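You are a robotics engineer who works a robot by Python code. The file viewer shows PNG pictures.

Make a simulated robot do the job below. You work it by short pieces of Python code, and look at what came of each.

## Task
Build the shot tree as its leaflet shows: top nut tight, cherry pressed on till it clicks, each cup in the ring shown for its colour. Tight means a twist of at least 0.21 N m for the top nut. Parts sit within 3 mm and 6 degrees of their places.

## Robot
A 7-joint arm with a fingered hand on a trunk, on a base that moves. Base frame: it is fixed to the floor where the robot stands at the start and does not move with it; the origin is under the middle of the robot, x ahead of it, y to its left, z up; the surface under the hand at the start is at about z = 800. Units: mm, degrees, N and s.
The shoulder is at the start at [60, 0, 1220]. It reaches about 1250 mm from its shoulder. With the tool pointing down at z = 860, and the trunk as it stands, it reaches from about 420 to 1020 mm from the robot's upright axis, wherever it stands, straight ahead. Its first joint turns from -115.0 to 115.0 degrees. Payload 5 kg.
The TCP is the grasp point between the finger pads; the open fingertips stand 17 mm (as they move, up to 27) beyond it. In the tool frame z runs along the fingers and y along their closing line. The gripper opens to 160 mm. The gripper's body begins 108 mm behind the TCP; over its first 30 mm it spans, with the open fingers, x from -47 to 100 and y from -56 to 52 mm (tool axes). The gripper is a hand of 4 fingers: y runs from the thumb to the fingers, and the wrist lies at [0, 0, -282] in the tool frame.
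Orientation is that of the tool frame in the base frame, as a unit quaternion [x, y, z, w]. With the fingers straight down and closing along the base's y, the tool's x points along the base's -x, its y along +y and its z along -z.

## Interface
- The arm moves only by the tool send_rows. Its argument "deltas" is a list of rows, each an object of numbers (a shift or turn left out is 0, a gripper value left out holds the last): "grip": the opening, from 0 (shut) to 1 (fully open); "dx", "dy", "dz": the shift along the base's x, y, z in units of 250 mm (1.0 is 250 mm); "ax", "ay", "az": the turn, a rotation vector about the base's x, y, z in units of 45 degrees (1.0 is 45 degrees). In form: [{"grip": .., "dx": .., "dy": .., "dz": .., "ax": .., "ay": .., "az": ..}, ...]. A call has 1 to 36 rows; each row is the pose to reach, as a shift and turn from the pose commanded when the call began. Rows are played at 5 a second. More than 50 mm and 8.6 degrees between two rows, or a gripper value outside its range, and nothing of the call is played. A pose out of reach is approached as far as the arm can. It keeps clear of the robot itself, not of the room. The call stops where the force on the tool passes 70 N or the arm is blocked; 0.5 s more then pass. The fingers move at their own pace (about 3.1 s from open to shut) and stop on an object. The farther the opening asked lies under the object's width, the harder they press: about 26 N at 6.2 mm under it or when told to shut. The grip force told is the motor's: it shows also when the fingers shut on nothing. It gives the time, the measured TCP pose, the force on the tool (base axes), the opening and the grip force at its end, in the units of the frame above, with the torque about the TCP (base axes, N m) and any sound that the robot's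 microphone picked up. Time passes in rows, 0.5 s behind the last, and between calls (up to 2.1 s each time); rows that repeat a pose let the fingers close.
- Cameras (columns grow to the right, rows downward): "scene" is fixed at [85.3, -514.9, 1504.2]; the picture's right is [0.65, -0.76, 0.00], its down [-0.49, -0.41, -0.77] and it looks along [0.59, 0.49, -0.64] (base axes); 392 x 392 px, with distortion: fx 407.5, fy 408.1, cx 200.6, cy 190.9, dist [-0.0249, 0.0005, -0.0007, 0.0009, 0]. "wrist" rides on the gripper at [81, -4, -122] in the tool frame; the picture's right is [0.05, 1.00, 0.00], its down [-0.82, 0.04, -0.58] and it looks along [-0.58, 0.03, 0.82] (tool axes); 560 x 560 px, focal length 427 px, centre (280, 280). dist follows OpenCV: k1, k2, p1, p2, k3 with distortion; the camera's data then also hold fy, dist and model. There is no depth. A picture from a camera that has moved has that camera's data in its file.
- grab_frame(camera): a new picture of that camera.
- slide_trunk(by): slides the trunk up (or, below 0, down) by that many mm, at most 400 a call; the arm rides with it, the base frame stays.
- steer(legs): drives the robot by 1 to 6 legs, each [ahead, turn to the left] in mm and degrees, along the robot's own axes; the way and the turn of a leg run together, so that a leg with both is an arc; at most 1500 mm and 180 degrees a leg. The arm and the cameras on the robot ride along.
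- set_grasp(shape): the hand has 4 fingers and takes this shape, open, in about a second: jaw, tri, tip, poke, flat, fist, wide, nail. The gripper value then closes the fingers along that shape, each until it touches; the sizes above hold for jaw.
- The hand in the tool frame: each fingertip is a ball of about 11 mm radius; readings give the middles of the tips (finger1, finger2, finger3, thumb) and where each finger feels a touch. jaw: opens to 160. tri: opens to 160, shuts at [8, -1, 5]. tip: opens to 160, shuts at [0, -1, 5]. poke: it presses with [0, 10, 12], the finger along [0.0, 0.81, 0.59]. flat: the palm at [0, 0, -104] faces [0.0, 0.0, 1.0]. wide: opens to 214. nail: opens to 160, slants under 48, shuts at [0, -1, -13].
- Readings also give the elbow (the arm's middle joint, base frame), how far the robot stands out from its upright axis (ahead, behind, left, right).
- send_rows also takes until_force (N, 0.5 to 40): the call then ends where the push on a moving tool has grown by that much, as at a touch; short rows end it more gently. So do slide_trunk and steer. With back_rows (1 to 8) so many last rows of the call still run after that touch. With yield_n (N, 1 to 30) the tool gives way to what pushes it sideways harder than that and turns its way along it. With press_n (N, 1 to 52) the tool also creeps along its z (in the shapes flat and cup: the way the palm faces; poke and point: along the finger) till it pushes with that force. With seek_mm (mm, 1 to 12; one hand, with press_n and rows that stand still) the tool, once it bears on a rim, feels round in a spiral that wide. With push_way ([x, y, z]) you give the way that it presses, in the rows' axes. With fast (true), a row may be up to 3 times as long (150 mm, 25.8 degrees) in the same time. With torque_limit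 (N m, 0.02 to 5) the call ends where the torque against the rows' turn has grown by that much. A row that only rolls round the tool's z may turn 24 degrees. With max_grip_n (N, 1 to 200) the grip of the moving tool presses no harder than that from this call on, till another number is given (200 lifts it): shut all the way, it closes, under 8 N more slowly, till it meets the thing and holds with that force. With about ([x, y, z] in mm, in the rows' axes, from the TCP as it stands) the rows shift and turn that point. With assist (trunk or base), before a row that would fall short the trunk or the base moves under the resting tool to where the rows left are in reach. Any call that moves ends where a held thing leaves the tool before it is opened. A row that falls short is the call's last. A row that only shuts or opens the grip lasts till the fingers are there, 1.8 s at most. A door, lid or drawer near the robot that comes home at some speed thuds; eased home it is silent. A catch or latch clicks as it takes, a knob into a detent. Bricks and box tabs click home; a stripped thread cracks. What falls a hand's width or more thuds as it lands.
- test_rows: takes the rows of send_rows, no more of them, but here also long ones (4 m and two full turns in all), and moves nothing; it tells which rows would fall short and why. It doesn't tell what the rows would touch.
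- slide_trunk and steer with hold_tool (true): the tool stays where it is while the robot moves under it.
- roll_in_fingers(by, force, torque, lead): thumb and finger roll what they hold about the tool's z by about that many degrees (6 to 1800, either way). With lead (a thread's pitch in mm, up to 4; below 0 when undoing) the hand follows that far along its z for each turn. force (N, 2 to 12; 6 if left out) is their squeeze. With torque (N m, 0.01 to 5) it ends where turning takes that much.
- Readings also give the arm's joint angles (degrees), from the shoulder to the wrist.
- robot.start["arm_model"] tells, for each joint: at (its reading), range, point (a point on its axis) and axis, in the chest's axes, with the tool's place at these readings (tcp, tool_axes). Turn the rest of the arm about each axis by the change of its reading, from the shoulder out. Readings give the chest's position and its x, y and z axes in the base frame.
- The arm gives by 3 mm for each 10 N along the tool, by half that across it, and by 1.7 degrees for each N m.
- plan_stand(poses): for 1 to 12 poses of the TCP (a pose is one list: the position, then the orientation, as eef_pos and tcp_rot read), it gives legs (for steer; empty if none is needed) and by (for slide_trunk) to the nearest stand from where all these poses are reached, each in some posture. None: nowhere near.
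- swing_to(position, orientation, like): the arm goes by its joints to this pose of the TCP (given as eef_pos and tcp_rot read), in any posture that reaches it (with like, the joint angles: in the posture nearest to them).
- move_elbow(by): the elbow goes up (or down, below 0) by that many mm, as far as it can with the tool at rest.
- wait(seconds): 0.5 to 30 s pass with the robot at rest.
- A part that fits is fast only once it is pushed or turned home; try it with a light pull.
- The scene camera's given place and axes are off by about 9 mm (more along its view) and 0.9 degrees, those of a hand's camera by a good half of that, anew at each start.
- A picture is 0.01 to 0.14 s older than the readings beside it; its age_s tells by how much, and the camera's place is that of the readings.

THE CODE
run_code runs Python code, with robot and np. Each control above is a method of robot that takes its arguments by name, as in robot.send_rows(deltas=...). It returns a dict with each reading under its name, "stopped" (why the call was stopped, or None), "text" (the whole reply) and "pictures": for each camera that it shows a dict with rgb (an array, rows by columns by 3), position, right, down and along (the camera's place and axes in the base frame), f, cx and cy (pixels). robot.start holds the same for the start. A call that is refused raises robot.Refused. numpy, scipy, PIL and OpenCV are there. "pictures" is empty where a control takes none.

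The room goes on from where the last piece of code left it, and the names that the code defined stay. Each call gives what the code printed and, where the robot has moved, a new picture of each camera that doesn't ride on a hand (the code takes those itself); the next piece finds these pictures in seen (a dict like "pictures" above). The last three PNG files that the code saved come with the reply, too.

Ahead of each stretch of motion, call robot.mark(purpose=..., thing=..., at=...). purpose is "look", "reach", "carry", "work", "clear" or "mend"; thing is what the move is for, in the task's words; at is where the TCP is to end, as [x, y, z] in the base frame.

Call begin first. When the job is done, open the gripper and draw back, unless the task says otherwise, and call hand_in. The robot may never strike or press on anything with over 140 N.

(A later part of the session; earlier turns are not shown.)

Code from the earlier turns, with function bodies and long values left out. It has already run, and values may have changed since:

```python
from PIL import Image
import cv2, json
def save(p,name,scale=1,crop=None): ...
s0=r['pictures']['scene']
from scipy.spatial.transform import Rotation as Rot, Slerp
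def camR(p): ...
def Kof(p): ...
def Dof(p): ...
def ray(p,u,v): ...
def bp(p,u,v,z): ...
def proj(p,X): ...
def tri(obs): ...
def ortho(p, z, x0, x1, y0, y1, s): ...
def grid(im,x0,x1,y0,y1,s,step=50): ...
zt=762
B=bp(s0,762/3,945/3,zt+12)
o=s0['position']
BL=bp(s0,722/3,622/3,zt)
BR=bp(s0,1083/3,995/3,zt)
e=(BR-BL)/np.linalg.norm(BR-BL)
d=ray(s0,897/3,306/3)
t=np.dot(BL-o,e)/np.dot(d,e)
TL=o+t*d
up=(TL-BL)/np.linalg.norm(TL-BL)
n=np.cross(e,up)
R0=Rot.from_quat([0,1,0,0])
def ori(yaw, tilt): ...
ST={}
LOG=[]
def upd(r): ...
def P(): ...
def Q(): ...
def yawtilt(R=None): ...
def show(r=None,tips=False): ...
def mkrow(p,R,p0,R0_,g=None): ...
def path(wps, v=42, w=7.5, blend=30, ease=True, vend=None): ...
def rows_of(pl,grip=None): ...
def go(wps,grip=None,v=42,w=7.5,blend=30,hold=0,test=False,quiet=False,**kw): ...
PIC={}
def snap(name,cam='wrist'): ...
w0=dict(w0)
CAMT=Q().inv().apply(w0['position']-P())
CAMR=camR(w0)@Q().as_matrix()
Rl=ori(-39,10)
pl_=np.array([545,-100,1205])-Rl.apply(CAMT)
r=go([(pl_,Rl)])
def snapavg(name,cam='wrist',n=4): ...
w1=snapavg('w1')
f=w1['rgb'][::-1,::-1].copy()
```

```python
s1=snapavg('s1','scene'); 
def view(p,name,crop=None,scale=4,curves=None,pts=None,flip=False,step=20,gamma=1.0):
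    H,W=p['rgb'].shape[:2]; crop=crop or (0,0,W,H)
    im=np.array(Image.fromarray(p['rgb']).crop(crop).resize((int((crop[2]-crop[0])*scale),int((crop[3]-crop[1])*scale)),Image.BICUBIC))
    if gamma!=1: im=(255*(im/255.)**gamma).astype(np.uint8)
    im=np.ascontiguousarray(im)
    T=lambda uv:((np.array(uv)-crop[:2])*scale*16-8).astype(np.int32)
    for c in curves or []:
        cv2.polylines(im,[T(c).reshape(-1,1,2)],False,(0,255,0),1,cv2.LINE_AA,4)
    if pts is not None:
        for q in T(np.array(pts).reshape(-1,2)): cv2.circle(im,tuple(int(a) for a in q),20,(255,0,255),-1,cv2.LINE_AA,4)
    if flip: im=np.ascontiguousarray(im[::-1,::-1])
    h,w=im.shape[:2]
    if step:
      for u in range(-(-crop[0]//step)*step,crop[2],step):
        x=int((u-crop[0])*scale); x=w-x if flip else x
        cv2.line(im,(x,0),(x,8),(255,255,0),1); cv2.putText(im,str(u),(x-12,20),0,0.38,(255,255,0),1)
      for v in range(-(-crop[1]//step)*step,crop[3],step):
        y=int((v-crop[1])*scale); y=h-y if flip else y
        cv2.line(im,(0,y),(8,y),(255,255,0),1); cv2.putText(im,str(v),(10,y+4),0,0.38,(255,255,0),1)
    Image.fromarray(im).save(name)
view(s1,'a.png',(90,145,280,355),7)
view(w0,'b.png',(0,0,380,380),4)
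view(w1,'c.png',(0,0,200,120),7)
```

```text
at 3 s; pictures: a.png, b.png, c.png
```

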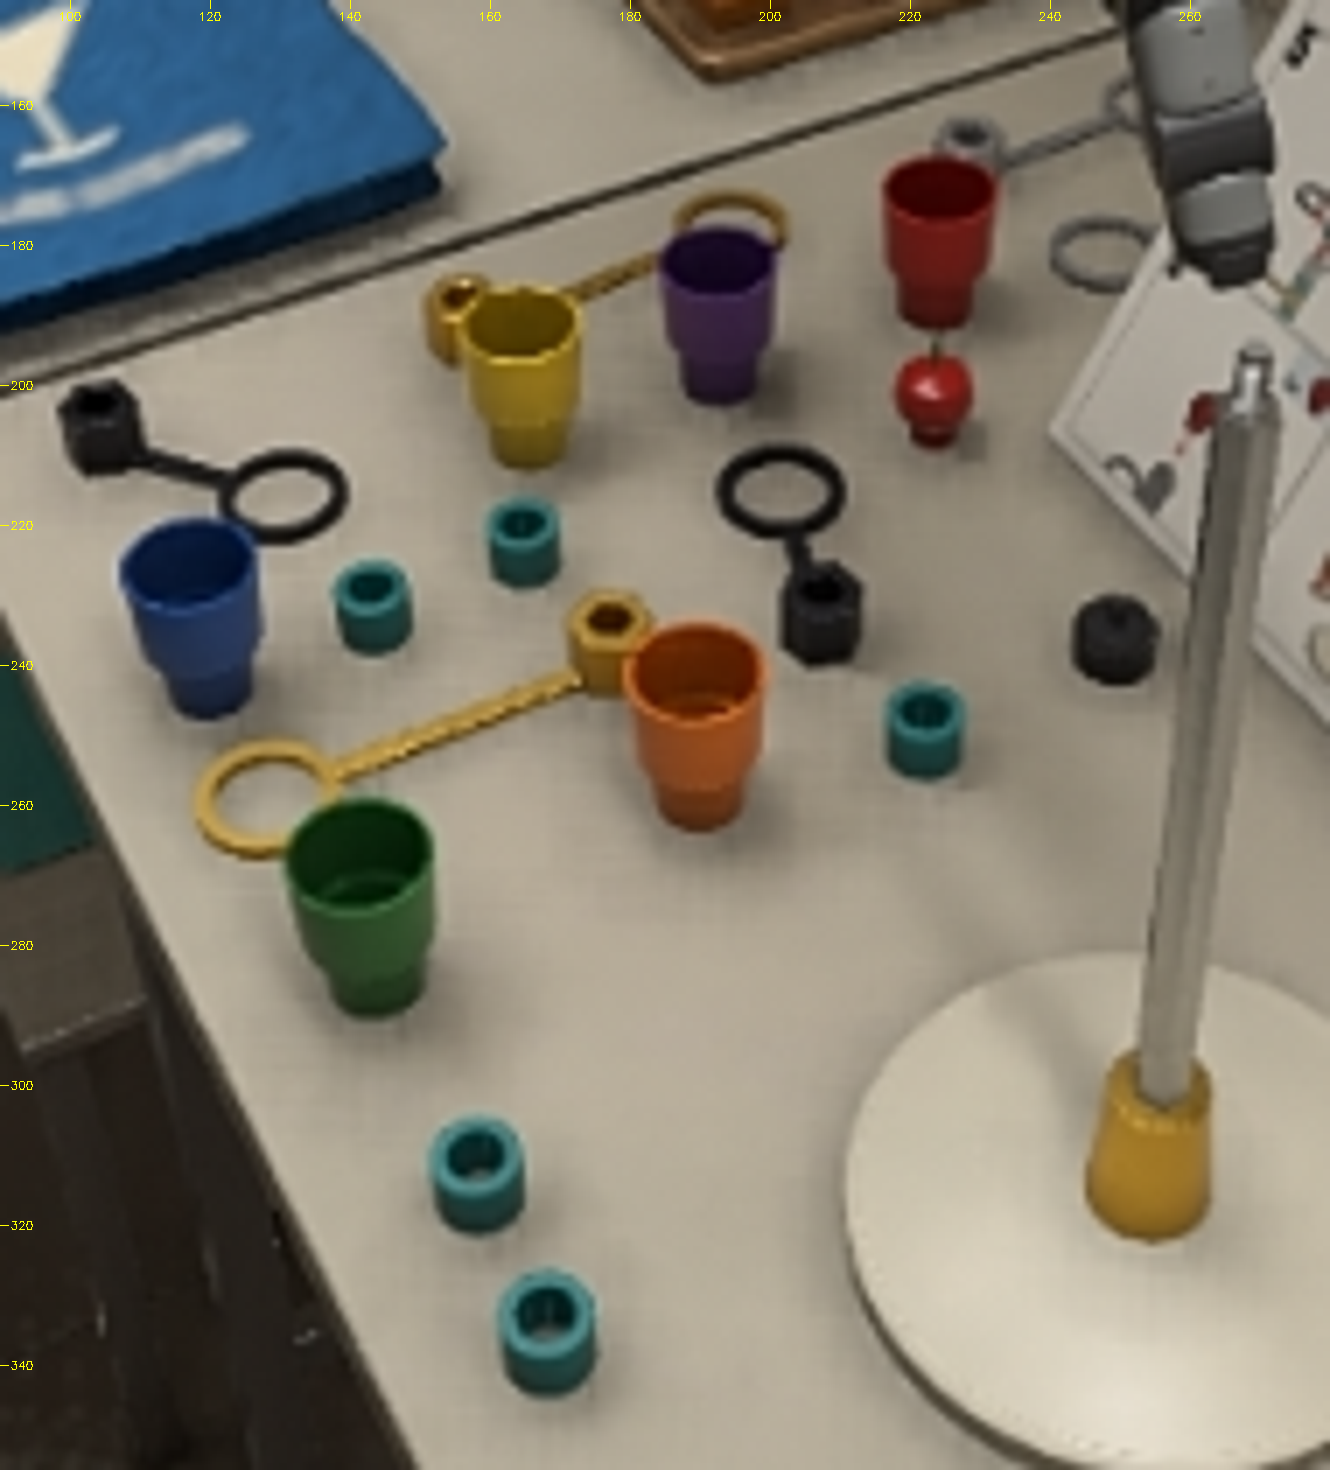

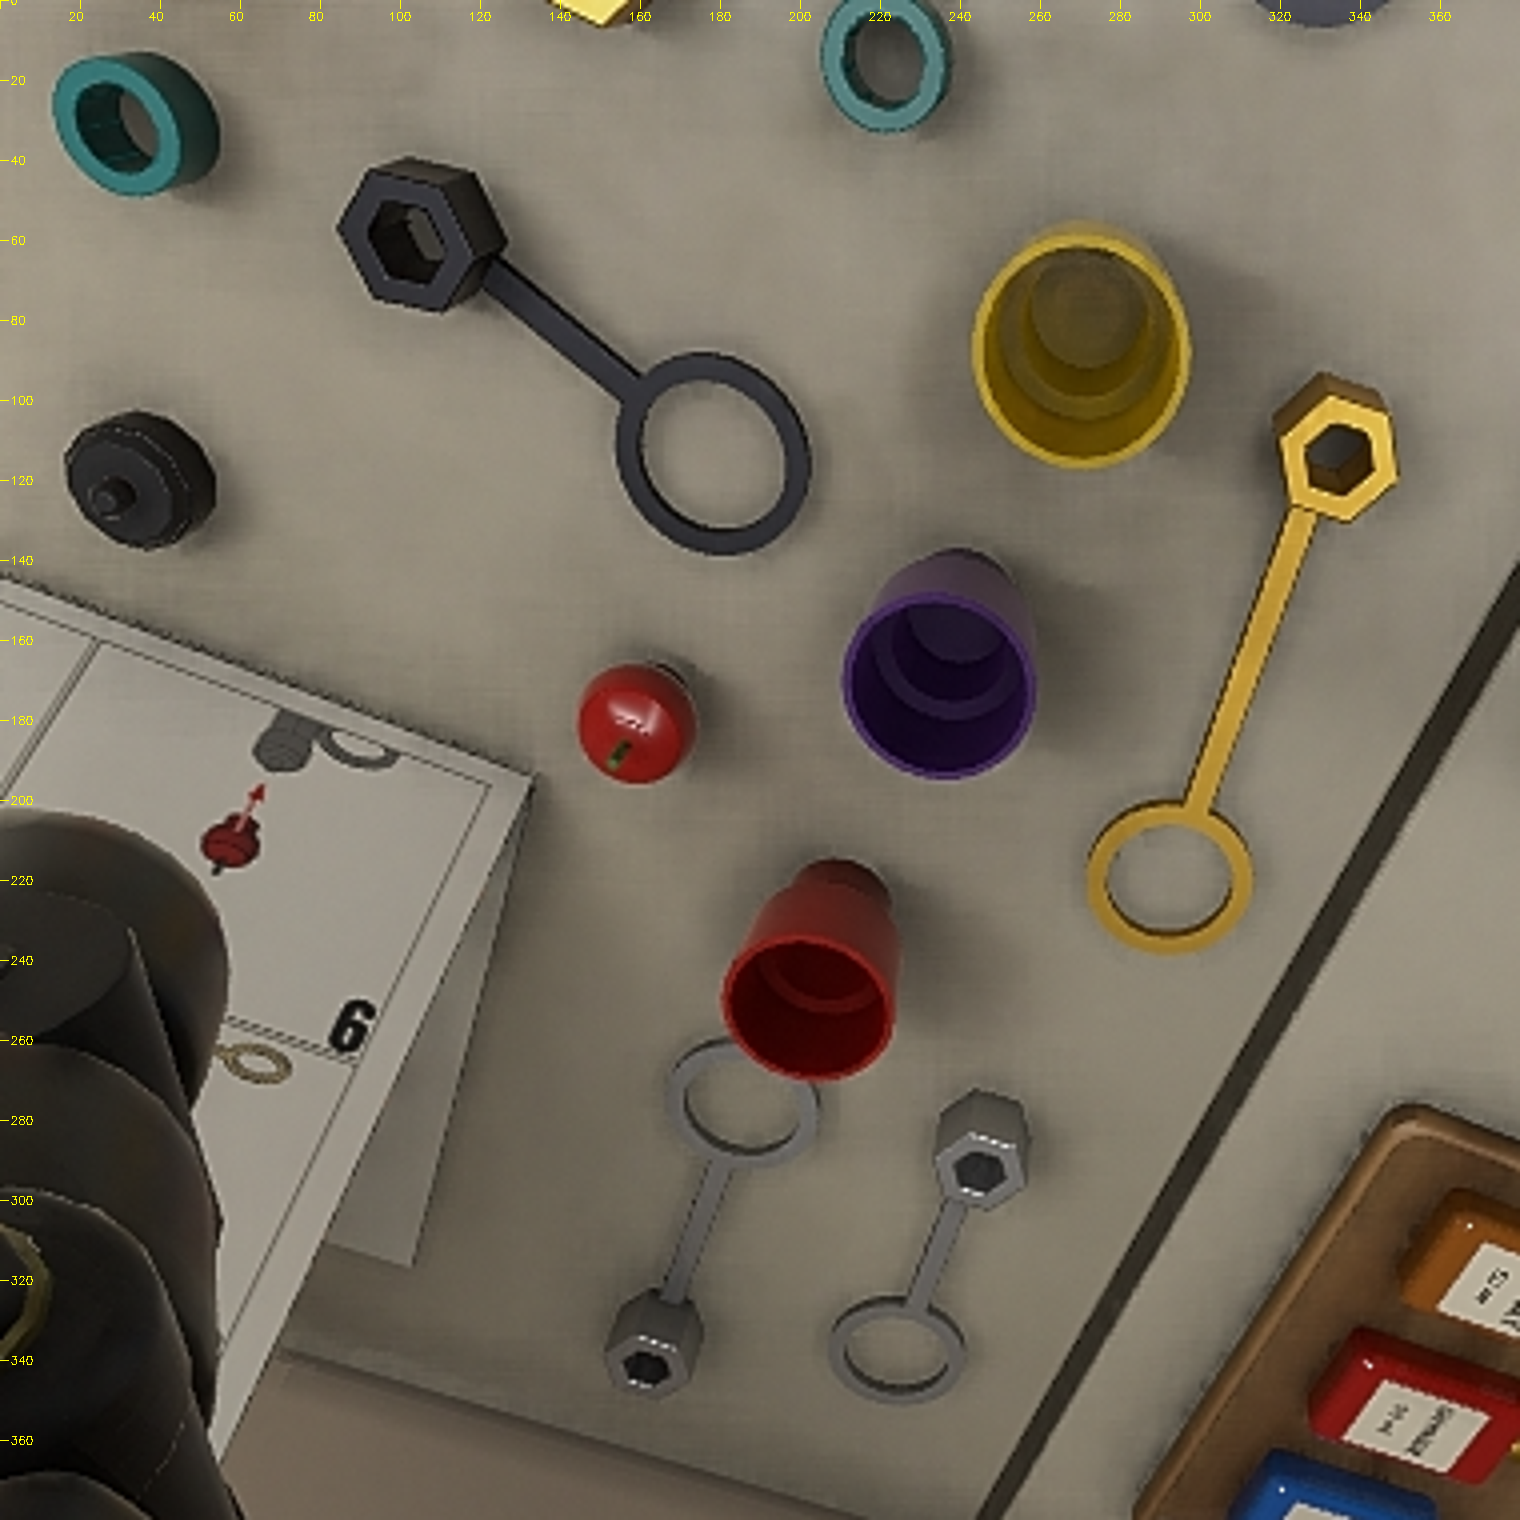

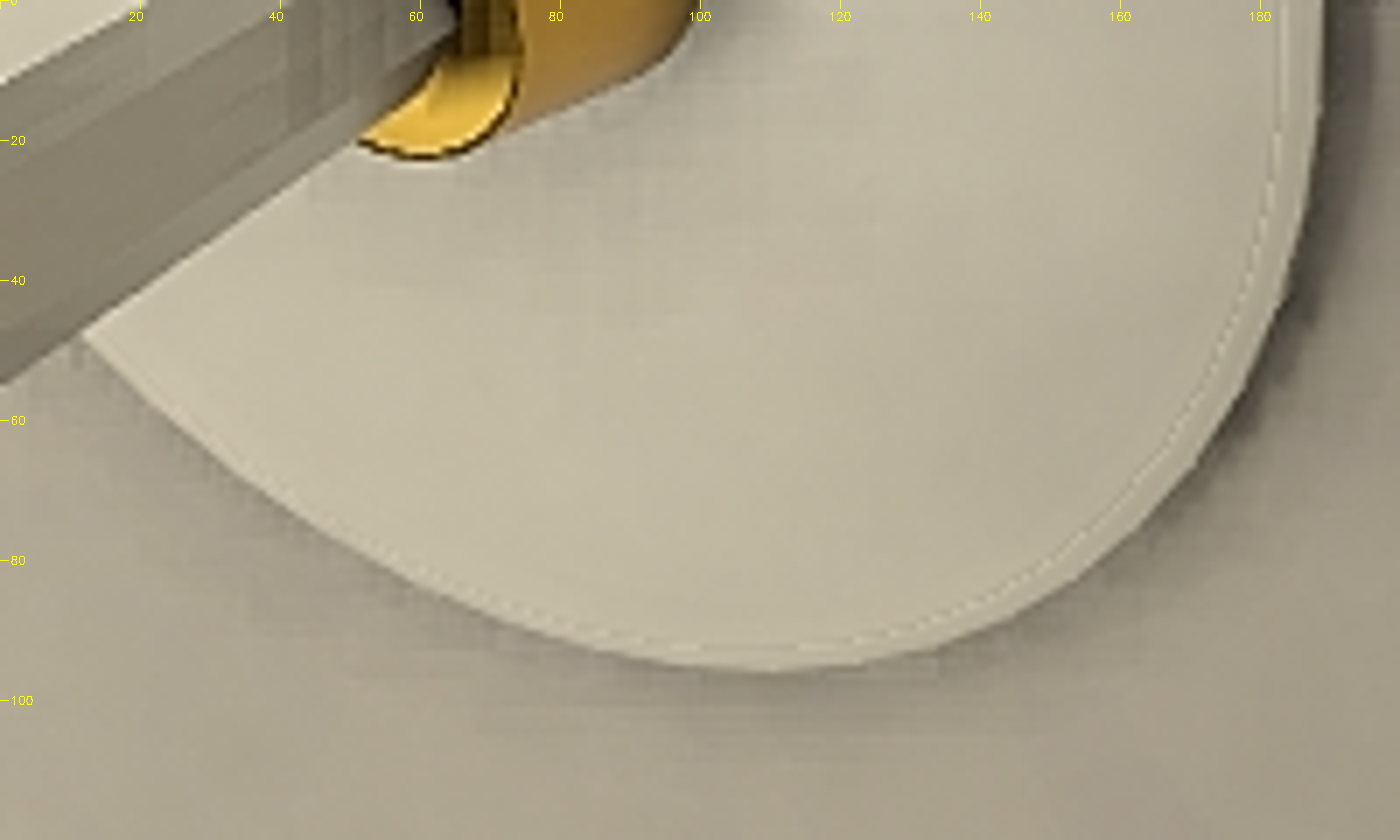

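```python
from scipy.optimize import least_squares
PIC['s1']=s1
CAL=dict(w=np.zeros(6),s=np.zeros(6))
def cal(p,c=None):
    c=c or CAL; q=dict(p)
    if 'dist' in p:
        x=c['s']; M=Rot.from_rotvec(np.radians(x[3:])).as_matrix()@camR(s0); q['position']=s0['position']+x[:3]
    else:
        x=c['w']; Rm=p['rot'].as_matrix(); M=Rot.from_rotvec(np.radians(x[3:])).as_matrix()@CAMR@Rm.T; q['position']=p['tcp']+Rm@(CAMT+x[:3])
    q['right'],q['down'],q['along']=M; return q
for n in ['w1']:
    print(cal(PIC[n])['position'],PIC[n]['position'],camR(cal(PIC[n]))-camR(PIC[n]))
OB=[]
def add(pic,d,sc,off=(0,0),flip=False):
    for k,(x,y) in d.items():
        u,v=x/sc+off[0],y/sc+off[1]
        if flip: u,v=560-u,560-v
        OB.append((pic,k,u,v))
add('w0',dict(S3=(117,126),S2=(885,62),kAh=(406,239),kAr=(712,454),nut=(106,501),yellow=(1081,349),purple=(938,686),red=(809,1008),gAh=(1339,458),gAr=(1169,878),cherry=(614,762),eAh=(980,1172),eAr=(897,1352),eBh=(646,1368),eBr=(742,1104),LBL=(535,777),LI=(490,785)),4)
add('s1',dict(S3=(925,711),S2=(523,522),S1=(372,586),S4=(477,1153),S5=(547,1308),kAh=(823,589),kAr=(781,490),kBh=(97,403),kBr=(282,495),nut=(1117,606),yellow=(520,321),purple=(718,261),red=(940,186),orange=(694,668),green=(360,852),blue=(189,561),gAh=(457,295),gAr=(731,222),gBh=(609,619),gBr=(266,796),cherry=(937,338),eAh=(968,137),eBr=(1107,253),LBL=(1050,432)),7,(90,145))
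add('s1',dict(eAr=(765,480),LBR=(1083,993)),3)
add('w1',dict(nut=(535,1205),cherry=(103,1281),eBh=(32,826),LBL=(229,1193),LI=(250,1171),LBR=(1238,933)),2.5,flip=True)
def zgroup(k):
    if k[0]=='S': return 'sp'
    if k in('yellow','purple','red','orange','green','blue'): return 'cup'
    if len(k)==3 and k[2]=='h': return 'hub'
    if len(k)==3 and k[2]=='r' and k[1] in 'AB': return 'ring'
    return k
def ba(OB,verbose=True):
    names=sorted({o[1] for o in OB}); zs=sorted({zgroup(k) for k in names})
    x0=np.r_[CAL['w'],CAL['s'],np.full(len(zs),780.),np.concatenate([next(bp(cal(PIC[o[0]]),o[2],o[3],780)[:2] for o in OB if o[1]==k) for k in names])]
    def un(x):
        c=dict(w=x[:6],s=x[6:12]); z=dict(zip(zs,x[12:12+len(zs)])); xy=x[12+len(zs):].reshape(-1,2)
        return c,{k:np.r_[xy[i],z[zgroup(k)]] for i,k in enumerate(names)}
    def f(x):
        c,X=un(x); cs={n:cal(PIC[n],c) for n in {o[0] for o in OB}}
        return np.r_[np.concatenate([(proj(cs[n],X[k])[0]-[u,v])/0.35 for n,k,u,v in OB]),x[:3]/3,x[3:6]/.35,x[6:9]/6,x[9:12]/.55]
    s=least_squares(f,x0,loss='soft_l1'); c,X=un(s.x)
    cov=np.linalg.inv(s.jac.T@s.jac); sd=np.sqrt(np.diag(cov))
    print('cal',np.round(s.x[:12],2),'\nsd',np.round(sd[:12+len(zs)],2))
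    res=f(s.x)[:2*len(OB)].reshape(-1,2)*.35
    print('rms',res.std(),[(o[0],o[1],np.round(r_,1)) for o,r_ in zip(OB,res) if np.abs(r_).max()>0.8])
    return c,X
c,X=ba(OB); CAL.update(c)
for k in X: print(k,np.round(X[k],1))
for a in ['gA','gB','eA','eB','kA','kB']:
    d=X[a+'r']-X[a+'h']; print(a,np.hypot(*d[:2]).round(1),np.degrees(np.arctan2(d[1],d[0])).round(1))
```

```text
[ 545.48350267 -100.17814556 1205.04325751] [ 544.7 -101.8 1205.5] [[-0.00088208  0.0006279  -0.00123269]
 [ 0.00034415  0.0017078   0.00065244]
 [ 0.0004916  -0.00050218  0.00068388]]
cal [-7.77 -2.75 -1.22 -0.06  0.13  0.46 -1.06  2.56 -5.24 -1.63  0.41  0.3 ] 
sd [3.77 2.77 3.19 0.23 0.28 0.29 4.06 5.99 5.9  0.23 0.31 0.3  5.81 5.
 5.77 5.38 5.51 5.69 5.61 5.99 5.61]
rms 0.22578000941737597 [('s1', 'nut', array([1.3, 0. ]))]
LBL [767.1 -60.9 804.5]
LBR [ 618.5 -456.6  808.5]
LI [766.  -70.5 812.6]
S1 [534.3  57.3 820.2]
S2 [591.5  40.9 820.2]
S3 [ 612.8 -124.1  820.2]
S4 [ 395.5 -134.2  820.2]
S5 [ 373.1 -183.3  820.2]
blue [477.1  78.4 859.5]
cherry [741.  -25.7 847. ]
eAh [878.6  64.4 825.2]
eAr [974.9  35.  803.9]
eBh [966.5 -45.3 825.2]
eBr [873.  -11.6 803.9]
gAh [664.  146.1 825.2]
gAr [786.6 115.7 803.9]
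gBh [572.  -19.3 825.2]
gBr [454.8  24.7 803.9]
green [428.6 -55.8 859.5]
kAh [630.5 -64.2 825.2]
kAr [677.5  -5.4 803.9]
kBh [531.4 201.4 825.2]
kBr [556.5 131.2 803.9]
nut [ 691.9 -147.   823.8]
orange [548.7 -79.6 859.5]
purple [711.9  55.4 859.5]
red [801.8  21.3 859.5]
yellow [637.4  85.3 859.5]
gA 126.3 -13.9
gB 125.2 159.4
eA 100.7 -16.9
eB 99.4 160.1
kA 75.3 51.3
kB 74.6 -70.3
at 3 s; pictures: none, as the robot has not moved
```

```python
def circ(c,r,n=60,a0=0,a1=360):
    a=np.radians(np.linspace(a0,a1,n)); return np.c_[c[0]+r*np.cos(a),c[1]+r*np.sin(a),np.full(n,c[2])]
cs=cal(s1); cw=cal(w1)
# base disc
pts_s=[(634/3,938/3),(892/3,960/3),(762/3,842/3),(700/3,858/3),(850/3,877/3)]
pts_w=[(83/7,330/7),(400/7,560/7),(760/7,668/7),(1100/7,568/7),(1290/7,290/7),(1323/7,30/7)]
def f(x):
    r=[np.hypot(*(bp(cs,u,v,x[2])[:2]-x[:2]))-x[3] for u,v in pts_s]+[np.hypot(*(bp(cw,u,v,x[2])[:2]-x[:2]))-x[3] for u,v in pts_w]
    return r
s=least_squares(f,[500,-290,810,85]); print(s.x,np.round(s.fun,1))
B=s.x[:2]
for nm,(u,v) in dict(top=(90+1256/7,145+350/7),hextop=(90+1250/7,145+412/7),collar=(90+1161/7,145+1085/7),colbase=(90+1148/7,145+1185/7)).items():
    d=ray(cs,u,v); o=cs['position']; t=np.dot(B-o[:2],d[:2])/np.dot(d[:2],d[:2]); print(nm,o+t*d)
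view(s1,'a.png',(225,100,305,230),10)
view(s0,'b.png',(90,0,210,130),10)
print(P()+Q().apply(np.array(ST['fingertips'])))
```

```text
[ 514.67574898 -282.81361034  810.94182338   84.79165654] [ 1.1 -2.4  1.8 -3.3  0.6  1.2 -0.5  0.3  0.7  0.6 -0. ]
top [ 513.11076309 -279.92569114 1114.40443274]
hextop [ 513.3486984  -280.35882738 1097.10527166]
collar [ 513.63747201 -280.88732088  859.27009824]
colbase [ 513.73454197 -281.0656707   813.79828187]
[[ 680.04475948  -45.59089945 1106.07482452]
 [ 684.7635766   -92.19301344 1092.94982027]
 [ 725.1690494   -83.0074759  1116.86223687]
 [ 568.90280733 -234.3667396  1094.13461312]]
at 3 s; pictures: a.png, b.png
```

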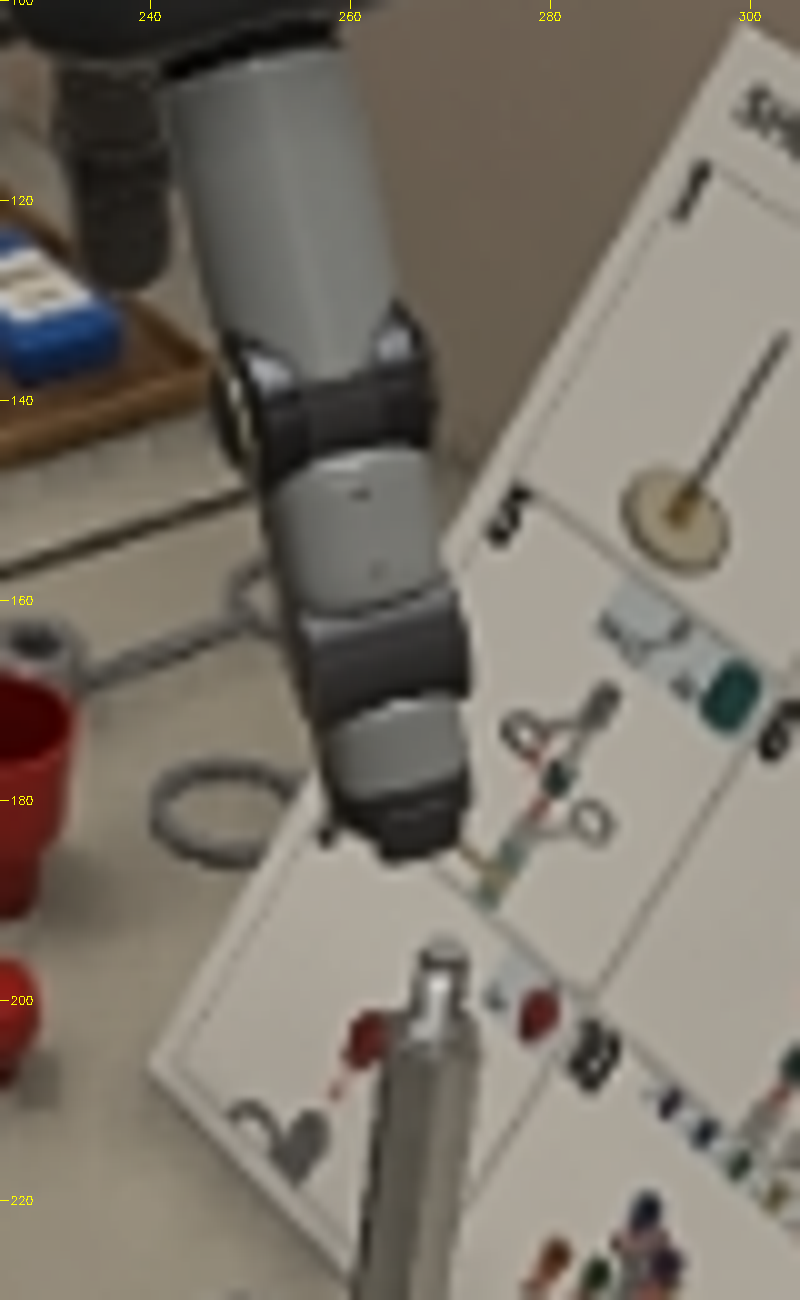

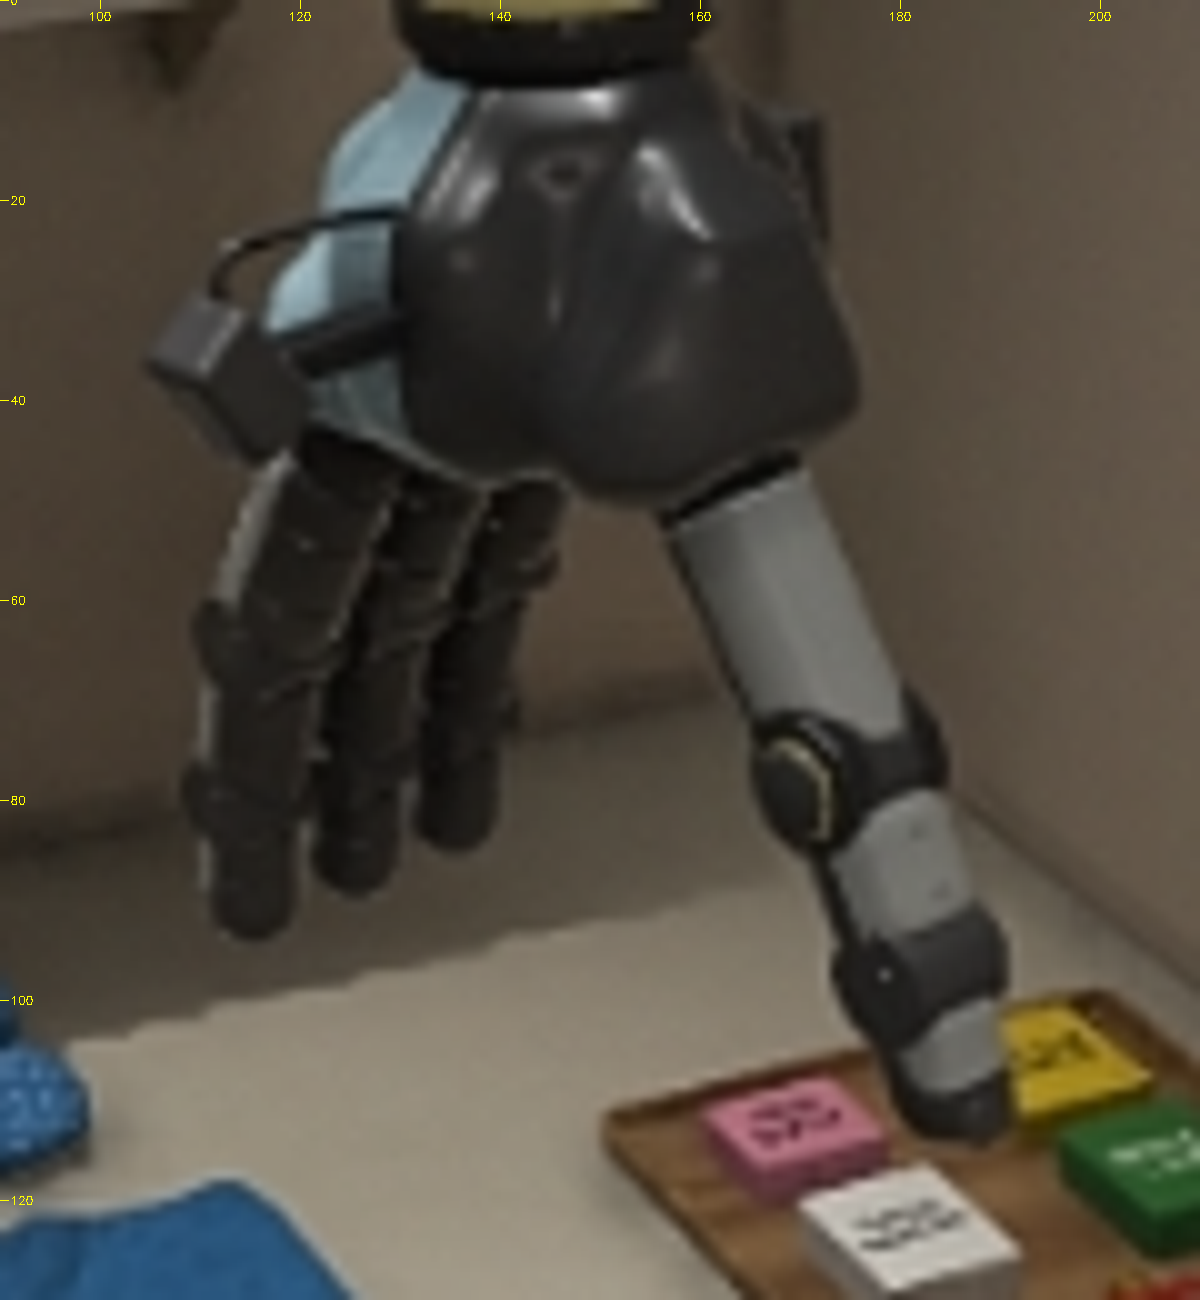

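```python
Rs0=Rot.from_quat(robot.start['tcp_rot']); Ps0=np.array(robot.start['eef_pos'])
def toolplane(p,u,v,xt,Pp,Rr):
    o=Rr.inv().apply(p['position']-Pp); d=Rr.inv().apply(ray(p,u,v)); return o+d*(xt-o[0])/d[0]
cs=cal(s1)
for n,(u,v,xt) in dict(tb=(163,48,0),t1=(175,77,0),t2=(182.3,98,0),tt=(185.5,108.5,0),fb=(125.5,45,30),f1=(116,65,30),f2=(115,80,30),ft=(115.5,89.5,30),f3t=(135.5,81,-30),cam=(113,38,85)).items():
    print(n,np.round(toolplane(cs,u,v,xt,Ps0,Rs0),1))
print(proj(cs,Ps0+Rs0.apply(np.array(robot.start['fingertips']))))
cw0=cal(w0)
for n,(u,v,z) in dict(shirt1=(797,360,820),shirt2=(990,0,820),shirt3=(1060,478,820),tray1=(705,552,812),tray2=(567,770,812),edge1=(490,778,800),edge2=(140,678,800),leafback=(207,633,800)).items():
    print(n,np.round(bp(cw0,u/2,v/2,z)))
for n,(u,v,z) in dict(shirt1=(458,497,820),shirt0=(180,588,820),shirt1b=(458,525,800),corner=(236,622,800),front=(502,1176,800)).items():
    print(n,np.round(bp(cs,u/3,v/3,z)))
e=X['LBR']-X['LBL']; e[2]=0; e/=np.linalg.norm(e); print(np.degrees(np.arctan2(e[1],e[0])))
d=ray(cs,897/3,306/3); o=cs['position']; TL=o+d*np.dot(X['LBL']-o,e)/np.dot(d,e); print(TL)
```

```text
tb [   0.   -39.2 -109.1]
t1 [  0.  -68.7 -58.1]
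t2 [  0.  -87.  -18.7]
tt [  0.  -95.1   1.9]
fb [  30.    37.1 -106.1]
f1 [ 30.   76.3 -55.2]
f2 [ 30.   86.7 -18.7]
ft [30.  89.6  4.4]
f3t [-30.   89.6   4. ]
cam [  85.     2.5 -140.6]
[[115.17877781  90.78888346]
 [125.87649949  86.14650874]
 [135.40418114  82.36450602]
 [184.61934203 109.25642823]]
shirt1 [726. 221. 820.]
shirt2 [567. 266. 820.]
shirt3 [786. 384. 820.]
tray1 [854. 194. 812.]
tray2 [1057.  123.  812.]
edge1 [1084.   65.  800.]
edge2 [ 995. -183.  800.]
leafback [ 950. -128.  800.]
shirt1 [735. 232. 820.]
shirt0 [476. 317. 820.]
shirt1b [721. 219. 800.]
corner [492. 263. 800.]
front [ 297. -254.  800.]
-110.58925033380623
[ 904.95923495 -112.71263534 1068.18718971]
at 3 s; pictures: none, as the robot has not moved
```

```python
ZT=800.
POST=np.array([514.,-281.])
def finger_chain(base,L,tip,sgn):
    # planar 3-link, bends inward; returns joints (y,z); sgn=+1 fingers, -1 thumb
    base=np.array(base,float); tip=np.array(tip,float); D=np.linalg.norm(tip-base)
    best=None
    for b in np.radians(np.arange(0,90,1.)):
        a=np.array([0,b,1.5*b]); pts=np.vstack([[0,0],np.cumsum(np.c_[-sgn*np.sin(a),np.cos(a)]*np.array(L)[:,None],0)])
        if np.linalg.norm(pts[-1])<=D: break
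    th=np.arctan2(*(tip-base))-np.arctan2(*pts[-1]); c,s=np.cos(th),np.sin(th)
    return base+pts@np.array([[c,-s],[s,c]])
def ztip(w): return 5+7*(1-((w-80)/80)**2)
_hc={}
def hand(w):
    w=round(w/2)*2
    if w in _hc: return _hc[w]
    S=[]
    def chain(x,J,rs):
        for i in range(3):
            for t in np.linspace(0,1,6): S.append([x,*(J[i]*(1-t)+J[i+1]*t),rs[i]*(1-t)+rs[i+1]*t])
    chain(0,finger_chain((32,-112),(72,38,25),(w/2+11,ztip(w)),1),(14,14,13,11))
    chain(0,finger_chain((-35,-116),(67,43,25),(-w/2-13,ztip(w)-1),-1),(16,17,14,11))
    for x in(-30,30): chain(x,finger_chain((32,-112),(72,38,25),(122.5,-12.7),1),(14,14,13,11))
    for x in(-30,0,30):
        for y in(-37,0,37):
            for z in(-124,-147): S.append([x,y,z,20])
    S+= [[88,-2,-131,23],[60,-2,-135,12]]
    for z in range(-180,-330,-25): S.append([0,0,z,42])
    _hc[w]=np.array(S); return _hc[w]
def sd_cyl(Pt,c,r,z0,z1):
    a=np.hypot(Pt[:,0]-c[0],Pt[:,1]-c[1])-r; b=np.maximum(z0-Pt[:,2],Pt[:,2]-z1)
    return np.minimum(np.maximum(a,b),0)+np.hypot(np.maximum(a,0),np.maximum(b,0))
def sd_seg(Pt,a,b,r):
    a=np.array(a,float);b=np.array(b,float); t=np.clip((Pt-a)@(b-a)/((b-a)@(b-a)),0,1); return np.linalg.norm(Pt-a-np.outer(t,b-a),axis=1)-r
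def sd_box(Pt,o,axes,lo,hi):
    q=(Pt-o)@np.array(axes).T; d=np.maximum(np.array(lo)-q,q-np.array(hi)); return np.minimum(d.max(1),0)+np.linalg.norm(np.maximum(d,0),axis=1)
def u2(a): return np.array([np.cos(np.radians(a)),np.sin(np.radians(a)),0])
LEN=dict(g=125,e=100,k=75)
W={}  # world: name -> dict(kind,p (bottom centre),beta)
for k in ['yellow','purple','red','orange','green','blue']: W[k]=dict(kind='cup',p=np.r_[X[k][:2],ZT])
for k in ['S1','S2','S3','S4','S5']: W[k]=dict(kind='sp',p=np.r_[X[k][:2],ZT])
for a in ['gA','gB','eA','eB','kA','kB']:
    d=X[a+'r']-X[a+'h']; W[a]=dict(kind='arm',p=np.r_[X[a+'h'][:2],ZT],beta=np.degrees(np.arctan2(d[1],d[0])),L=LEN[a[0]])
W['nut']=dict(kind='nut',p=np.r_[X['nut'][:2],ZT]); W['cherry']=dict(kind='cherry',p=np.r_[X['cherry'][:2],ZT])
lu=(TL-X['LBL']); LH=np.linalg.norm(lu); lu/=LH; le=e.copy(); ln=np.cross(le,lu); LBL=X['LBL'].copy()
def dists(Pt,skip=(),only=None):
    D={}
    for k,o in W.items():
        if k in skip or (only is not None and k not in only): continue
        p=o['p']
        if o['kind']=='cup': D[k]=np.minimum(sd_cyl(Pt,p,25,p[2]+22,p[2]+60),sd_cyl(Pt,p,17,p[2],p[2]+22))
        elif o['kind']=='sp': D[k]=sd_cyl(Pt,p,14,p[2],p[2]+20)
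        elif o['kind']=='nut': D[k]=sd_cyl(Pt,p,16,p[2],p[2]+28)
        elif o['kind']=='cherry': D[k]=sd_cyl(Pt,p,16,p[2],p[2]+46)
        else:
            u=u2(o['beta']); D[k]=np.minimum.reduce([sd_cyl(Pt,p,16,p[2],p[2]+24),sd_seg(Pt,p+[0,0,1],p+u*o['L']+[0,0,1],3.5),sd_cyl(Pt,p+u*o['L'],24,p[2],p[2]+4)])
    D['base']=np.minimum(sd_cyl(Pt,POST,86,ZT,ZT+13),sd_cyl(Pt,POST,18,ZT,ZT+58)); D['post']=sd_cyl(Pt,POST,8.5,ZT,1118)
    D['leaf']=np.minimum(sd_box(Pt,LBL,[le,lu,ln],[0,0,-5],[430,LH,0]),sd_box(Pt,LBL,[le,u2(-20.6),[0,0,1]],[0,150,0],[430,200,130]))
    D['shirt']=sd_box(Pt,np.array([726,221,ZT]),[u2(-17),u2(73),[0,0,1]],[-270,0,0],[5,240,26])
    D['tray']=sd_box(Pt,np.array([850,190,ZT]),[u2(-19.5),u2(70.5),[0,0,1]],[0,0,0],[225,300,30])
    D['wall']=-(Pt-np.array([1084,65,0]))@u2(-20)
    return D
def clear(p,R,w,skip=(),extra=None):
    H=hand(w); Pt=p+R.apply(H[:,:3]); D=dists(Pt,skip)
    m={k:(d-H[:,3]).min() for k,d in D.items()}; k=min(m,key=m.get); return round(m[k],1),k
def tcp_for(pinch,R,w=28): return np.array(pinch)-R.apply([0,-1,ztip(w)])
for a in ['gA','gB','eA','eB','kA','kB']:
    print(a,round(W[a]['beta']))
    for rel in(30,-30,150,-150,90,-90):
        ph=(W[a]['beta']-rel+180)%360-180
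        print('   rel',rel,'phi',round(ph),[clear(tcp_for(W[a]['p']+[0,0,15],ori(ph,t)),ori(ph,t),42,(a,)) for t in(35,20,0)])
for a in ['S1','S2','S3','S4','S5']:
    print(a,[(ph,)+clear(tcp_for(W[a]['p']+[0,0,13],ori(ph,35)),ori(ph,35),42,(a,)) for ph in range(-120,100,20)])
```

```text
gA -14
   rel 30 phi -44 [(np.float64(-21.3), 'shirt'), (np.float64(-11.7), 'shirt'), (np.float64(-15.0), 'yellow')]
   rel -30 phi 16 [(np.float64(-23.3), 'yellow'), (np.float64(-14.0), 'yellow'), (np.float64(-0.2), 'shirt')]
   rel 150 phi -164 [(np.float64(-9.5), 'purple'), (np.float64(-14.2), 'purple'), (np.float64(-19.8), 'purple')]
   rel -150 phi 136 [(np.float64(-28.7), 'yellow'), (np.float64(-23.7), 'yellow'), (np.float64(-14.7), 'yellow')]
   rel 90 phi -104 [(np.float64(30.2), 'shirt'), (np.float64(33.5), 'yellow'), (np.float64(19.4), 'purple')]
   rel -90 phi 76 [(np.float64(0.7), 'kB'), (np.float64(10.3), 'kB'), (np.float64(2.6), 'kB')]
gB 159
   rel 30 phi 129 [(np.float64(-25.7), 'orange'), (np.float64(-20.6), 'orange'), (np.float64(-6.9), 'orange')]
   rel -30 phi -171 [(np.float64(-5.8), 'S3'), (np.float64(-4.2), 'S3'), (np.float64(-5.6), 'orange')]
   rel 150 phi 9 [(np.float64(-27.9), 'orange'), (np.float64(-19.6), 'orange'), (np.float64(-7.7), 'orange')]
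   rel -150 phi -51 [(np.float64(-23.9), 'yellow'), (np.float64(-31.6), 'yellow'), (np.float64(-26.6), 'yellow')]
   rel 90 phi 69 [(np.float64(-3.0), 'green'), (np.float64(1.5), 'blue'), (np.float64(-8.1), 'blue')]
   rel -90 phi -111 [(np.float64(1.7), 'yellow'), (np.float64(8.1), 'kA'), (np.float64(4.4), 'kA')]
eA -17
   rel 30 phi -47 [(np.float64(-25.3), 'tray'), (np.float64(-15.7), 'tray'), (np.float64(-4.2), 'tray')]
   rel -30 phi 13 [(np.float64(-2.5), 'purple'), (np.float64(4.8), 'tray'), (np.float64(-4.2), 'tray')]
   rel 150 phi -167 [(np.float64(-7.6), 'eB'), (np.float64(-1.5), 'eB'), (np.float64(8.8), 'eB')]
   rel -150 phi 133 [(np.float64(-9.3), 'wall'), (np.float64(-9.5), 'red'), (np.float64(-12.0), 'red')]
   rel 90 phi -107 [(np.float64(26.2), 'tray'), (np.float64(32.8), 'red'), (np.float64(23.2), 'red')]
   rel -90 phi 73 [(np.float64(-13.2), 'red'), (np.float64(-3.0), 'red'), (np.float64(7.0), 'purple')]
eB 160
   rel 30 phi 130 [(np.float64(-125.0), 'wall'), (np.float64(-64.1), 'wall'), (np.float64(-27.1), 'wall')]
   rel -30 phi -170 [(np.float64(-125.6), 'wall'), (np.float64(-62.8), 'wall'), (np.float64(-26.2), 'wall')]
   rel 150 phi 10 [(np.float64(-16.4), 'leaf'), (np.float64(-5.8), 'leaf'), (np.float64(8.7), 'wall')]
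   rel -150 phi -50 [(np.float64(-10.2), 'wall'), (np.float64(-17.7), 'wall'), (np.float64(-25.8), 'wall')]
   rel 90 phi 70 [(np.float64(-38.9), 'leaf'), (np.float64(-39.2), 'leaf'), (np.float64(-2.5), 'leaf')]
   rel -90 phi -110 [(np.float64(-61.8), 'wall'), (np.float64(-61.8), 'wall'), (np.float64(-61.8), 'wall')]
kA 51
   rel 30 phi 21 [(np.float64(1.1), 'S1'), (np.float64(2.6), 'S1'), (np.float64(-2.5), 'yellow')]
   rel -30 phi 81 [(np.float64(-18.5), 'orange'), (np.float64(-14.3), 'orange'), (np.float64(-9.0), 'orange')]
   rel 150 phi -99 [(np.float64(-21.4), 'cherry'), (np.float64(-14.0), 'cherry'), (np.float64(-3.4), 'orange')]
   rel -150 phi -159 [(np.float64(-4.9), 'nut'), (np.float64(-4.1), 'nut'), (np.float64(1.0), 'nut')]
   rel 90 phi -39 [(np.float64(-17.0), 'orange'), (np.float64(-3.8), 'purple'), (np.float64(-7.9), 'purple')]
   rel -90 phi 141 [(np.float64(-3.6), 'S3'), (np.float64(-0.5), 'S3'), (np.float64(3.2), 'S3')]
kB -70
   rel 30 phi -100 [(np.float64(2.7), 'shirt'), (np.float64(11.1), 'gA'), (np.float64(1.9), 'gA')]
   rel -30 phi -40 [(np.float64(-21.3), 'shirt'), (np.float64(-11.7), 'shirt'), (np.float64(-0.2), 'shirt')]
   rel 150 phi 140 [(np.float64(-19.2), 'blue'), (np.float64(-23.4), 'blue'), (np.float64(-25.8), 'blue')]
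   rel -150 phi 80 [(np.float64(0.7), 'blue'), (np.float64(34.0), 'blue'), (np.float64(56.9), 'shirt')]
   rel 90 phi -160 [(np.float64(-3.8), 'yellow'), (np.float64(-2.9), 'yellow'), (np.float64(1.6), 'yellow')]
   rel -90 phi 20 [(np.float64(2.8), 'shirt'), (np.float64(1.2), 'shirt'), (np.float64(-0.2), 'shirt')]
S1 [(-120, np.float64(-18.6), 'yellow'), (-100, np.float64(-27.2), 'yellow'), (-80, np.float64(-30.9), 'blue'), (-60, np.float64(-18.4), 'blue'), (-40, np.float64(1.1), 'blue'), (-20, np.float64(-8.8), 'kB'), (0, np.float64(2.1), 'blue'), (20, np.float64(-12.9), 'blue'), (40, np.float64(-27.7), 'blue'), (60, np.float64(-27.5), 'blue'), (80, np.float64(-13.7), 'blue')]
S2 [(-120, np.float64(-25.3), 'purple'), (-100, np.float64(-21.9), 'purple'), (-80, np.float64(-25.6), 'yellow'), (-60, np.float64(-29.3), 'yellow'), (-40, np.float64(-15.3), 'yellow'), (-20, np.float64(-6.2), 'gB'), (0, np.float64(-9.3), 'gB'), (20, np.float64(-10.7), 'blue'), (40, np.float64(-30.7), 'blue'), (60, np.float64(-15.0), 'blue'), (80, np.float64(-22.9), 'blue')]
S3 [(-120, np.float64(-11.4), 'leaf'), (-100, np.float64(-22.1), 'orange'), (-80, np.float64(-17.5), 'orange'), (-60, np.float64(0.2), 'orange'), (-40, np.float64(-8.8), 'kA'), (-20, np.float64(-10.9), 'kA'), (0, np.float64(-14.6), 'gB'), (20, np.float64(-20.1), 'orange'), (40, np.float64(-20.5), 'orange'), (60, np.float64(-42.5), 'post'), (80, np.float64(5.4), 'nut')]
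S4 [(-120, np.float64(19.2), 'green'), (-100, np.float64(6.3), 'orange'), (-80, np.float64(-8.4), 'green'), (-60, np.float64(-16.3), 'green'), (-40, np.float64(-16.3), 'green'), (-20, np.float64(-10.8), 'S5'), (0, np.float64(-8.2), 'S5'), (20, np.float64(2.6), 'S5'), (40, np.float64(17.3), 'S5'), (60, np.float64(31.9), 'S5'), (80, np.float64(28.1), 'S5')]
S5 [(-120, np.float64(-10.3), 'base'), (-100, np.float64(-1.6), 'green'), (-80, np.float64(5.0), 'green'), (-60, np.float64(-10.3), 'green'), (-40, np.float64(-17.7), 'green'), (-20, np.float64(-20.2), 'green'), (0, np.float64(2.0), 'S4'), (20, np.float64(12.7), 'S4'), (40, np.float64(24.2), 'S4'), (60, np.float64(27.9), 'base'), (80, np.float64(27.1), 'base')]
at 3 s; pictures: none, as the robot has not moved
```

```python
import copy
W0=copy.deepcopy(W)
B0=-110.6; ZC=857
def fl(t): return (float(t[0]),t[1])
def best(a,h,w,tilts=(30,),phis=range(-170,120,10),n=6):
    out=[]
    for t in tilts:
        for ph in phis:
            R=ori(ph,t); out.append((ph,t)+fl(clear(tcp_for(W[a]['p']+[0,0,h],R),R,w,(a,))))
    out.sort(key=lambda z:-z[2]); return out[:n]
def armopts(a,tilts=(30,15,0)):
    for rel in(90,-90,30,-30,150,-150):
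        ph=(W[a]['beta']-rel+180)%360-180
        o=[fl(clear(tcp_for(W[a]['p']+[0,0,17],ori(ph,t)),ori(ph,t),42,(a,))) for t in tilts]
        if max(z[0] for z in o)>2: print('   ',a,'rel',rel,'phi',round(ph),o)
BET=[0,180,60,240,120,300]
def put(a,i):
    W[a]['p']=np.r_[POST,ZC+22*i+(2 if i%2 else 0)]
    if W[a]['kind']=='arm': W[a]['beta']=B0+BET[i//2]
seq=['gB','S3','gA','S5','eA','S4','eB','S1','kA','S2','kB']
for i,a in enumerate(seq):
    print('step',i)
    if i%2:
        for s_ in seq[i::2]:
            print('   ',s_,best(s_,13,42,n=3),best(s_,13,42,(0,15),n=3))
    else:
        armopts(a)
        if i%4==0: armopts(seq[i+2])
    put(a,i)
print(best('nut',14,46,(0,)),best('cherry',24,46,(0,)))
for c_ in ['yellow','purple','red','orange','green','blue']: print(c_,best(c_,48,66,(0,)))
W=copy.deepcopy(W0)
```

```text
step 0
    gB rel -90 phi -111 [(7.8, 'kA'), (8.1, 'kA'), (5.6, 'kA')]
    gA rel 90 phi -104 [(33.3, 'yellow'), (33.3, 'yellow'), (20.2, 'purple')]
    gA rel -90 phi 76 [(5.9, 'kB'), (11.0, 'kB'), (4.5, 'kB')]
step 1
    S3 [(80, 30, 5.5, 'nut'), (-60, 30, 5.4, 'kA'), (90, 30, 3.8, 'nut')] [(100, 0, 12.7, 'orange'), (-60, 0, 10.9, 'cherry'), (110, 0, 10.9, 'base')]
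    S5 [(50, 30, 29.8, 'S4'), (80, 30, 28.7, 'base'), (60, 30, 28.3, 'base')] [(70, 0, 31.9, 'base'), (80, 0, 30.8, 'S4'), (80, 15, 30.8, 'S4')]
    S4 [(70, 30, 35.6, 'S5'), (60, 30, 32.9, 'S5'), (80, 30, 29.0, 'S5')] [(70, 15, 36.3, 'S5'), (70, 0, 36.1, 'S5'), (60, 0, 35.6, 'S5')]
    S1 [(0, 30, 6.0, 'blue'), (-150, 30, 5.0, 'orange'), (-40, 30, 4.8, 'blue')] [(0, 15, 11.1, 'kB'), (-40, 15, 10.5, 'yellow'), (-30, 0, 10.4, 'kB')]
    S2 [(-150, 30, 10.0, 'yellow'), (-10, 30, 6.2, 'yellow'), (10, 30, 5.4, 'kB')] [(20, 0, 22.6, 'S1'), (10, 0, 16.1, 'yellow'), (30, 0, 14.2, 'blue')]
step 2
    gA rel 90 phi -104 [(33.3, 'yellow'), (33.3, 'yellow'), (20.2, 'purple')]
    gA rel -90 phi 76 [(5.9, 'kB'), (11.0, 'kB'), (4.5, 'kB')]
step 3
    S5 [(50, 30, 29.8, 'S4'), (80, 30, 28.7, 'base'), (60, 30, 28.3, 'base')] [(70, 0, 31.9, 'base'), (80, 0, 30.8, 'S4'), (80, 15, 30.8, 'S4')]
    S4 [(70, 30, 35.6, 'S5'), (60, 30, 32.9, 'S5'), (80, 30, 29.0, 'S5')] [(70, 15, 36.3, 'S5'), (70, 0, 36.1, 'S5'), (60, 0, 35.6, 'S5')]
    S1 [(0, 30, 6.0, 'blue'), (-150, 30, 5.0, 'orange'), (-40, 30, 4.8, 'blue')] [(0, 15, 11.1, 'kB'), (-40, 15, 10.5, 'yellow'), (-30, 0, 10.4, 'kB')]
    S2 [(-150, 30, 10.0, 'yellow'), (-10, 30, 6.2, 'yellow'), (10, 30, 5.4, 'kB')] [(20, 0, 22.6, 'S1'), (10, 0, 16.1, 'yellow'), (30, 0, 14.2, 'blue')]
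step 4
    eA rel 90 phi -107 [(33.6, 'red'), (31.4, 'red'), (23.3, 'red')]
    eA rel -90 phi 73 [(-8.9, 'red'), (3.1, 'red'), (7.0, 'purple')]
    eA rel -30 phi 13 [(9.9, 'tray'), (4.9, 'tray'), (-2.2, 'tray')]
    eA rel 150 phi -167 [(-4.8, 'eB'), (1.2, 'eB'), (10.2, 'eB')]
    eB rel 150 phi 10 [(-13.9, 'leaf'), (-1.0, 'leaf'), (8.7, 'wall')]
step 5
    S4 [(80, 30, 46.9, 'base'), (70, 30, 44.1, 'base'), (50, 30, 43.2, 'base')] [(70, 0, 54.0, 'base'), (70, 15, 50.0, 'base'), (60, 0, 49.7, 'base')]
    S1 [(0, 30, 6.0, 'blue'), (-150, 30, 5.0, 'orange'), (-40, 30, 4.8, 'blue')] [(0, 15, 11.1, 'kB'), (-40, 15, 10.5, 'yellow'), (-30, 0, 10.4, 'kB')]
    S2 [(-150, 30, 10.0, 'yellow'), (-10, 30, 6.2, 'yellow'), (10, 30, 5.4, 'kB')] [(20, 0, 22.6, 'S1'), (10, 0, 16.1, 'yellow'), (30, 0, 14.2, 'blue')]
step 6
    eB rel 150 phi 10 [(-13.9, 'leaf'), (-1.0, 'leaf'), (8.7, 'wall')]
step 7
    S1 [(0, 30, 6.0, 'blue'), (-150, 30, 5.0, 'orange'), (-40, 30, 4.8, 'blue')] [(0, 15, 11.1, 'kB'), (-40, 15, 10.5, 'yellow'), (-30, 0, 10.4, 'kB')]
    S2 [(-150, 30, 10.0, 'yellow'), (-10, 30, 6.2, 'yellow'), (10, 30, 5.4, 'kB')] [(20, 0, 22.6, 'S1'), (10, 0, 16.1, 'yellow'), (30, 0, 14.2, 'blue')]
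step 8
    kA rel -90 phi 141 [(0.0, 'gA'), (3.1, 'gA'), (8.9, 'gA')]
    kA rel 30 phi 21 [(-5.0, 'gA'), (3.8, 'yellow'), (-2.5, 'yellow')]
    kA rel -150 phi -159 [(-4.6, 'nut'), (-2.0, 'nut'), (2.5, 'nut')]
    kB rel -90 phi 20 [(2.5, 'shirt'), (1.6, 'shirt'), (1.8, 'shirt')]
    kB rel 30 phi -100 [(7.4, 'shirt'), (16.1, 'shirt'), (23.0, 'shirt')]
    kB rel -150 phi 80 [(13.0, 'blue'), (47.0, 'blue'), (57.2, 'shirt')]
step 9
    S2 [(-150, 30, 10.0, 'yellow'), (-10, 30, 6.2, 'yellow'), (10, 30, 5.4, 'kB')] [(-150, 0, 25.7, 'kB'), (20, 0, 23.1, 'yellow'), (-150, 15, 21.5, 'yellow')]
step 10
    kB rel -90 phi 20 [(2.5, 'shirt'), (1.6, 'shirt'), (1.8, 'shirt')]
    kB rel 30 phi -100 [(7.4, 'shirt'), (16.1, 'shirt'), (23.0, 'shirt')]
    kB rel -150 phi 80 [(13.0, 'blue'), (47.0, 'blue'), (57.2, 'shirt')]
[(10, 0, 11.6, 'cherry'), (20, 0, 8.5, 'leaf'), (110, 0, 4.0, 'leaf'), (30, 0, 3.4, 'leaf'), (100, 0, -0.2, 'leaf'), (-20, 0, -0.6, 'cherry')] [(80, 0, 16.7, 'red'), (-90, 0, 9.0, 'red'), (90, 0, 7.7, 'red'), (70, 0, 4.7, 'yellow'), (-20, 0, 3.8, 'red'), (-10, 0, 1.0, 'purple')]
yellow [(-20, 0, 42.6, 'shirt'), (-40, 0, 42.3, 'shirt'), (-10, 0, 41.9, 'shirt'), (-30, 0, 41.4, 'shirt'), (0, 0, 39.7, 'purple'), (-50, 0, 35.0, 'purple')]
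purple [(-40, 0, 42.8, 'yellow'), (-30, 0, 38.8, 'cherry'), (-50, 0, 34.3, 'yellow'), (-20, 0, 30.6, 'cherry'), (-60, 0, 25.2, 'yellow'), (-10, 0, 23.0, 'cherry')]
red [(20, 0, 28.1, 'leaf'), (-10, 0, 25.4, 'cherry'), (10, 0, 25.4, 'leaf'), (0, 0, 24.9, 'leaf'), (30, 0, 21.9, 'purple'), (-20, 0, 17.4, 'cherry')]
orange [(-70, 0, 42.2, 'green'), (-60, 0, 41.5, 'gA'), (-80, 0, 35.6, 'green'), (-90, 0, 31.1, 'green'), (-110, 0, 29.9, 'gA'), (-50, 0, 29.3, 'yellow')]
green [(30, 0, 49.3, 'blue'), (40, 0, 48.3, 'orange'), (-170, 0, 44.8, 'gA'), (50, 0, 40.4, 'orange'), (60, 0, 34.3, 'orange'), (70, 0, 30.4, 'orange')]
blue [(50, 0, 86.7, 'yellow'), (40, 0, 82.2, 'orange'), (60, 0, 78.9, 'yellow'), (30, 0, 76.6, 'green'), (70, 0, 72.7, 'yellow'), (80, 0, 68.4, 'yellow')]
at 3 s; pictures: none, as the robot has not moved
```

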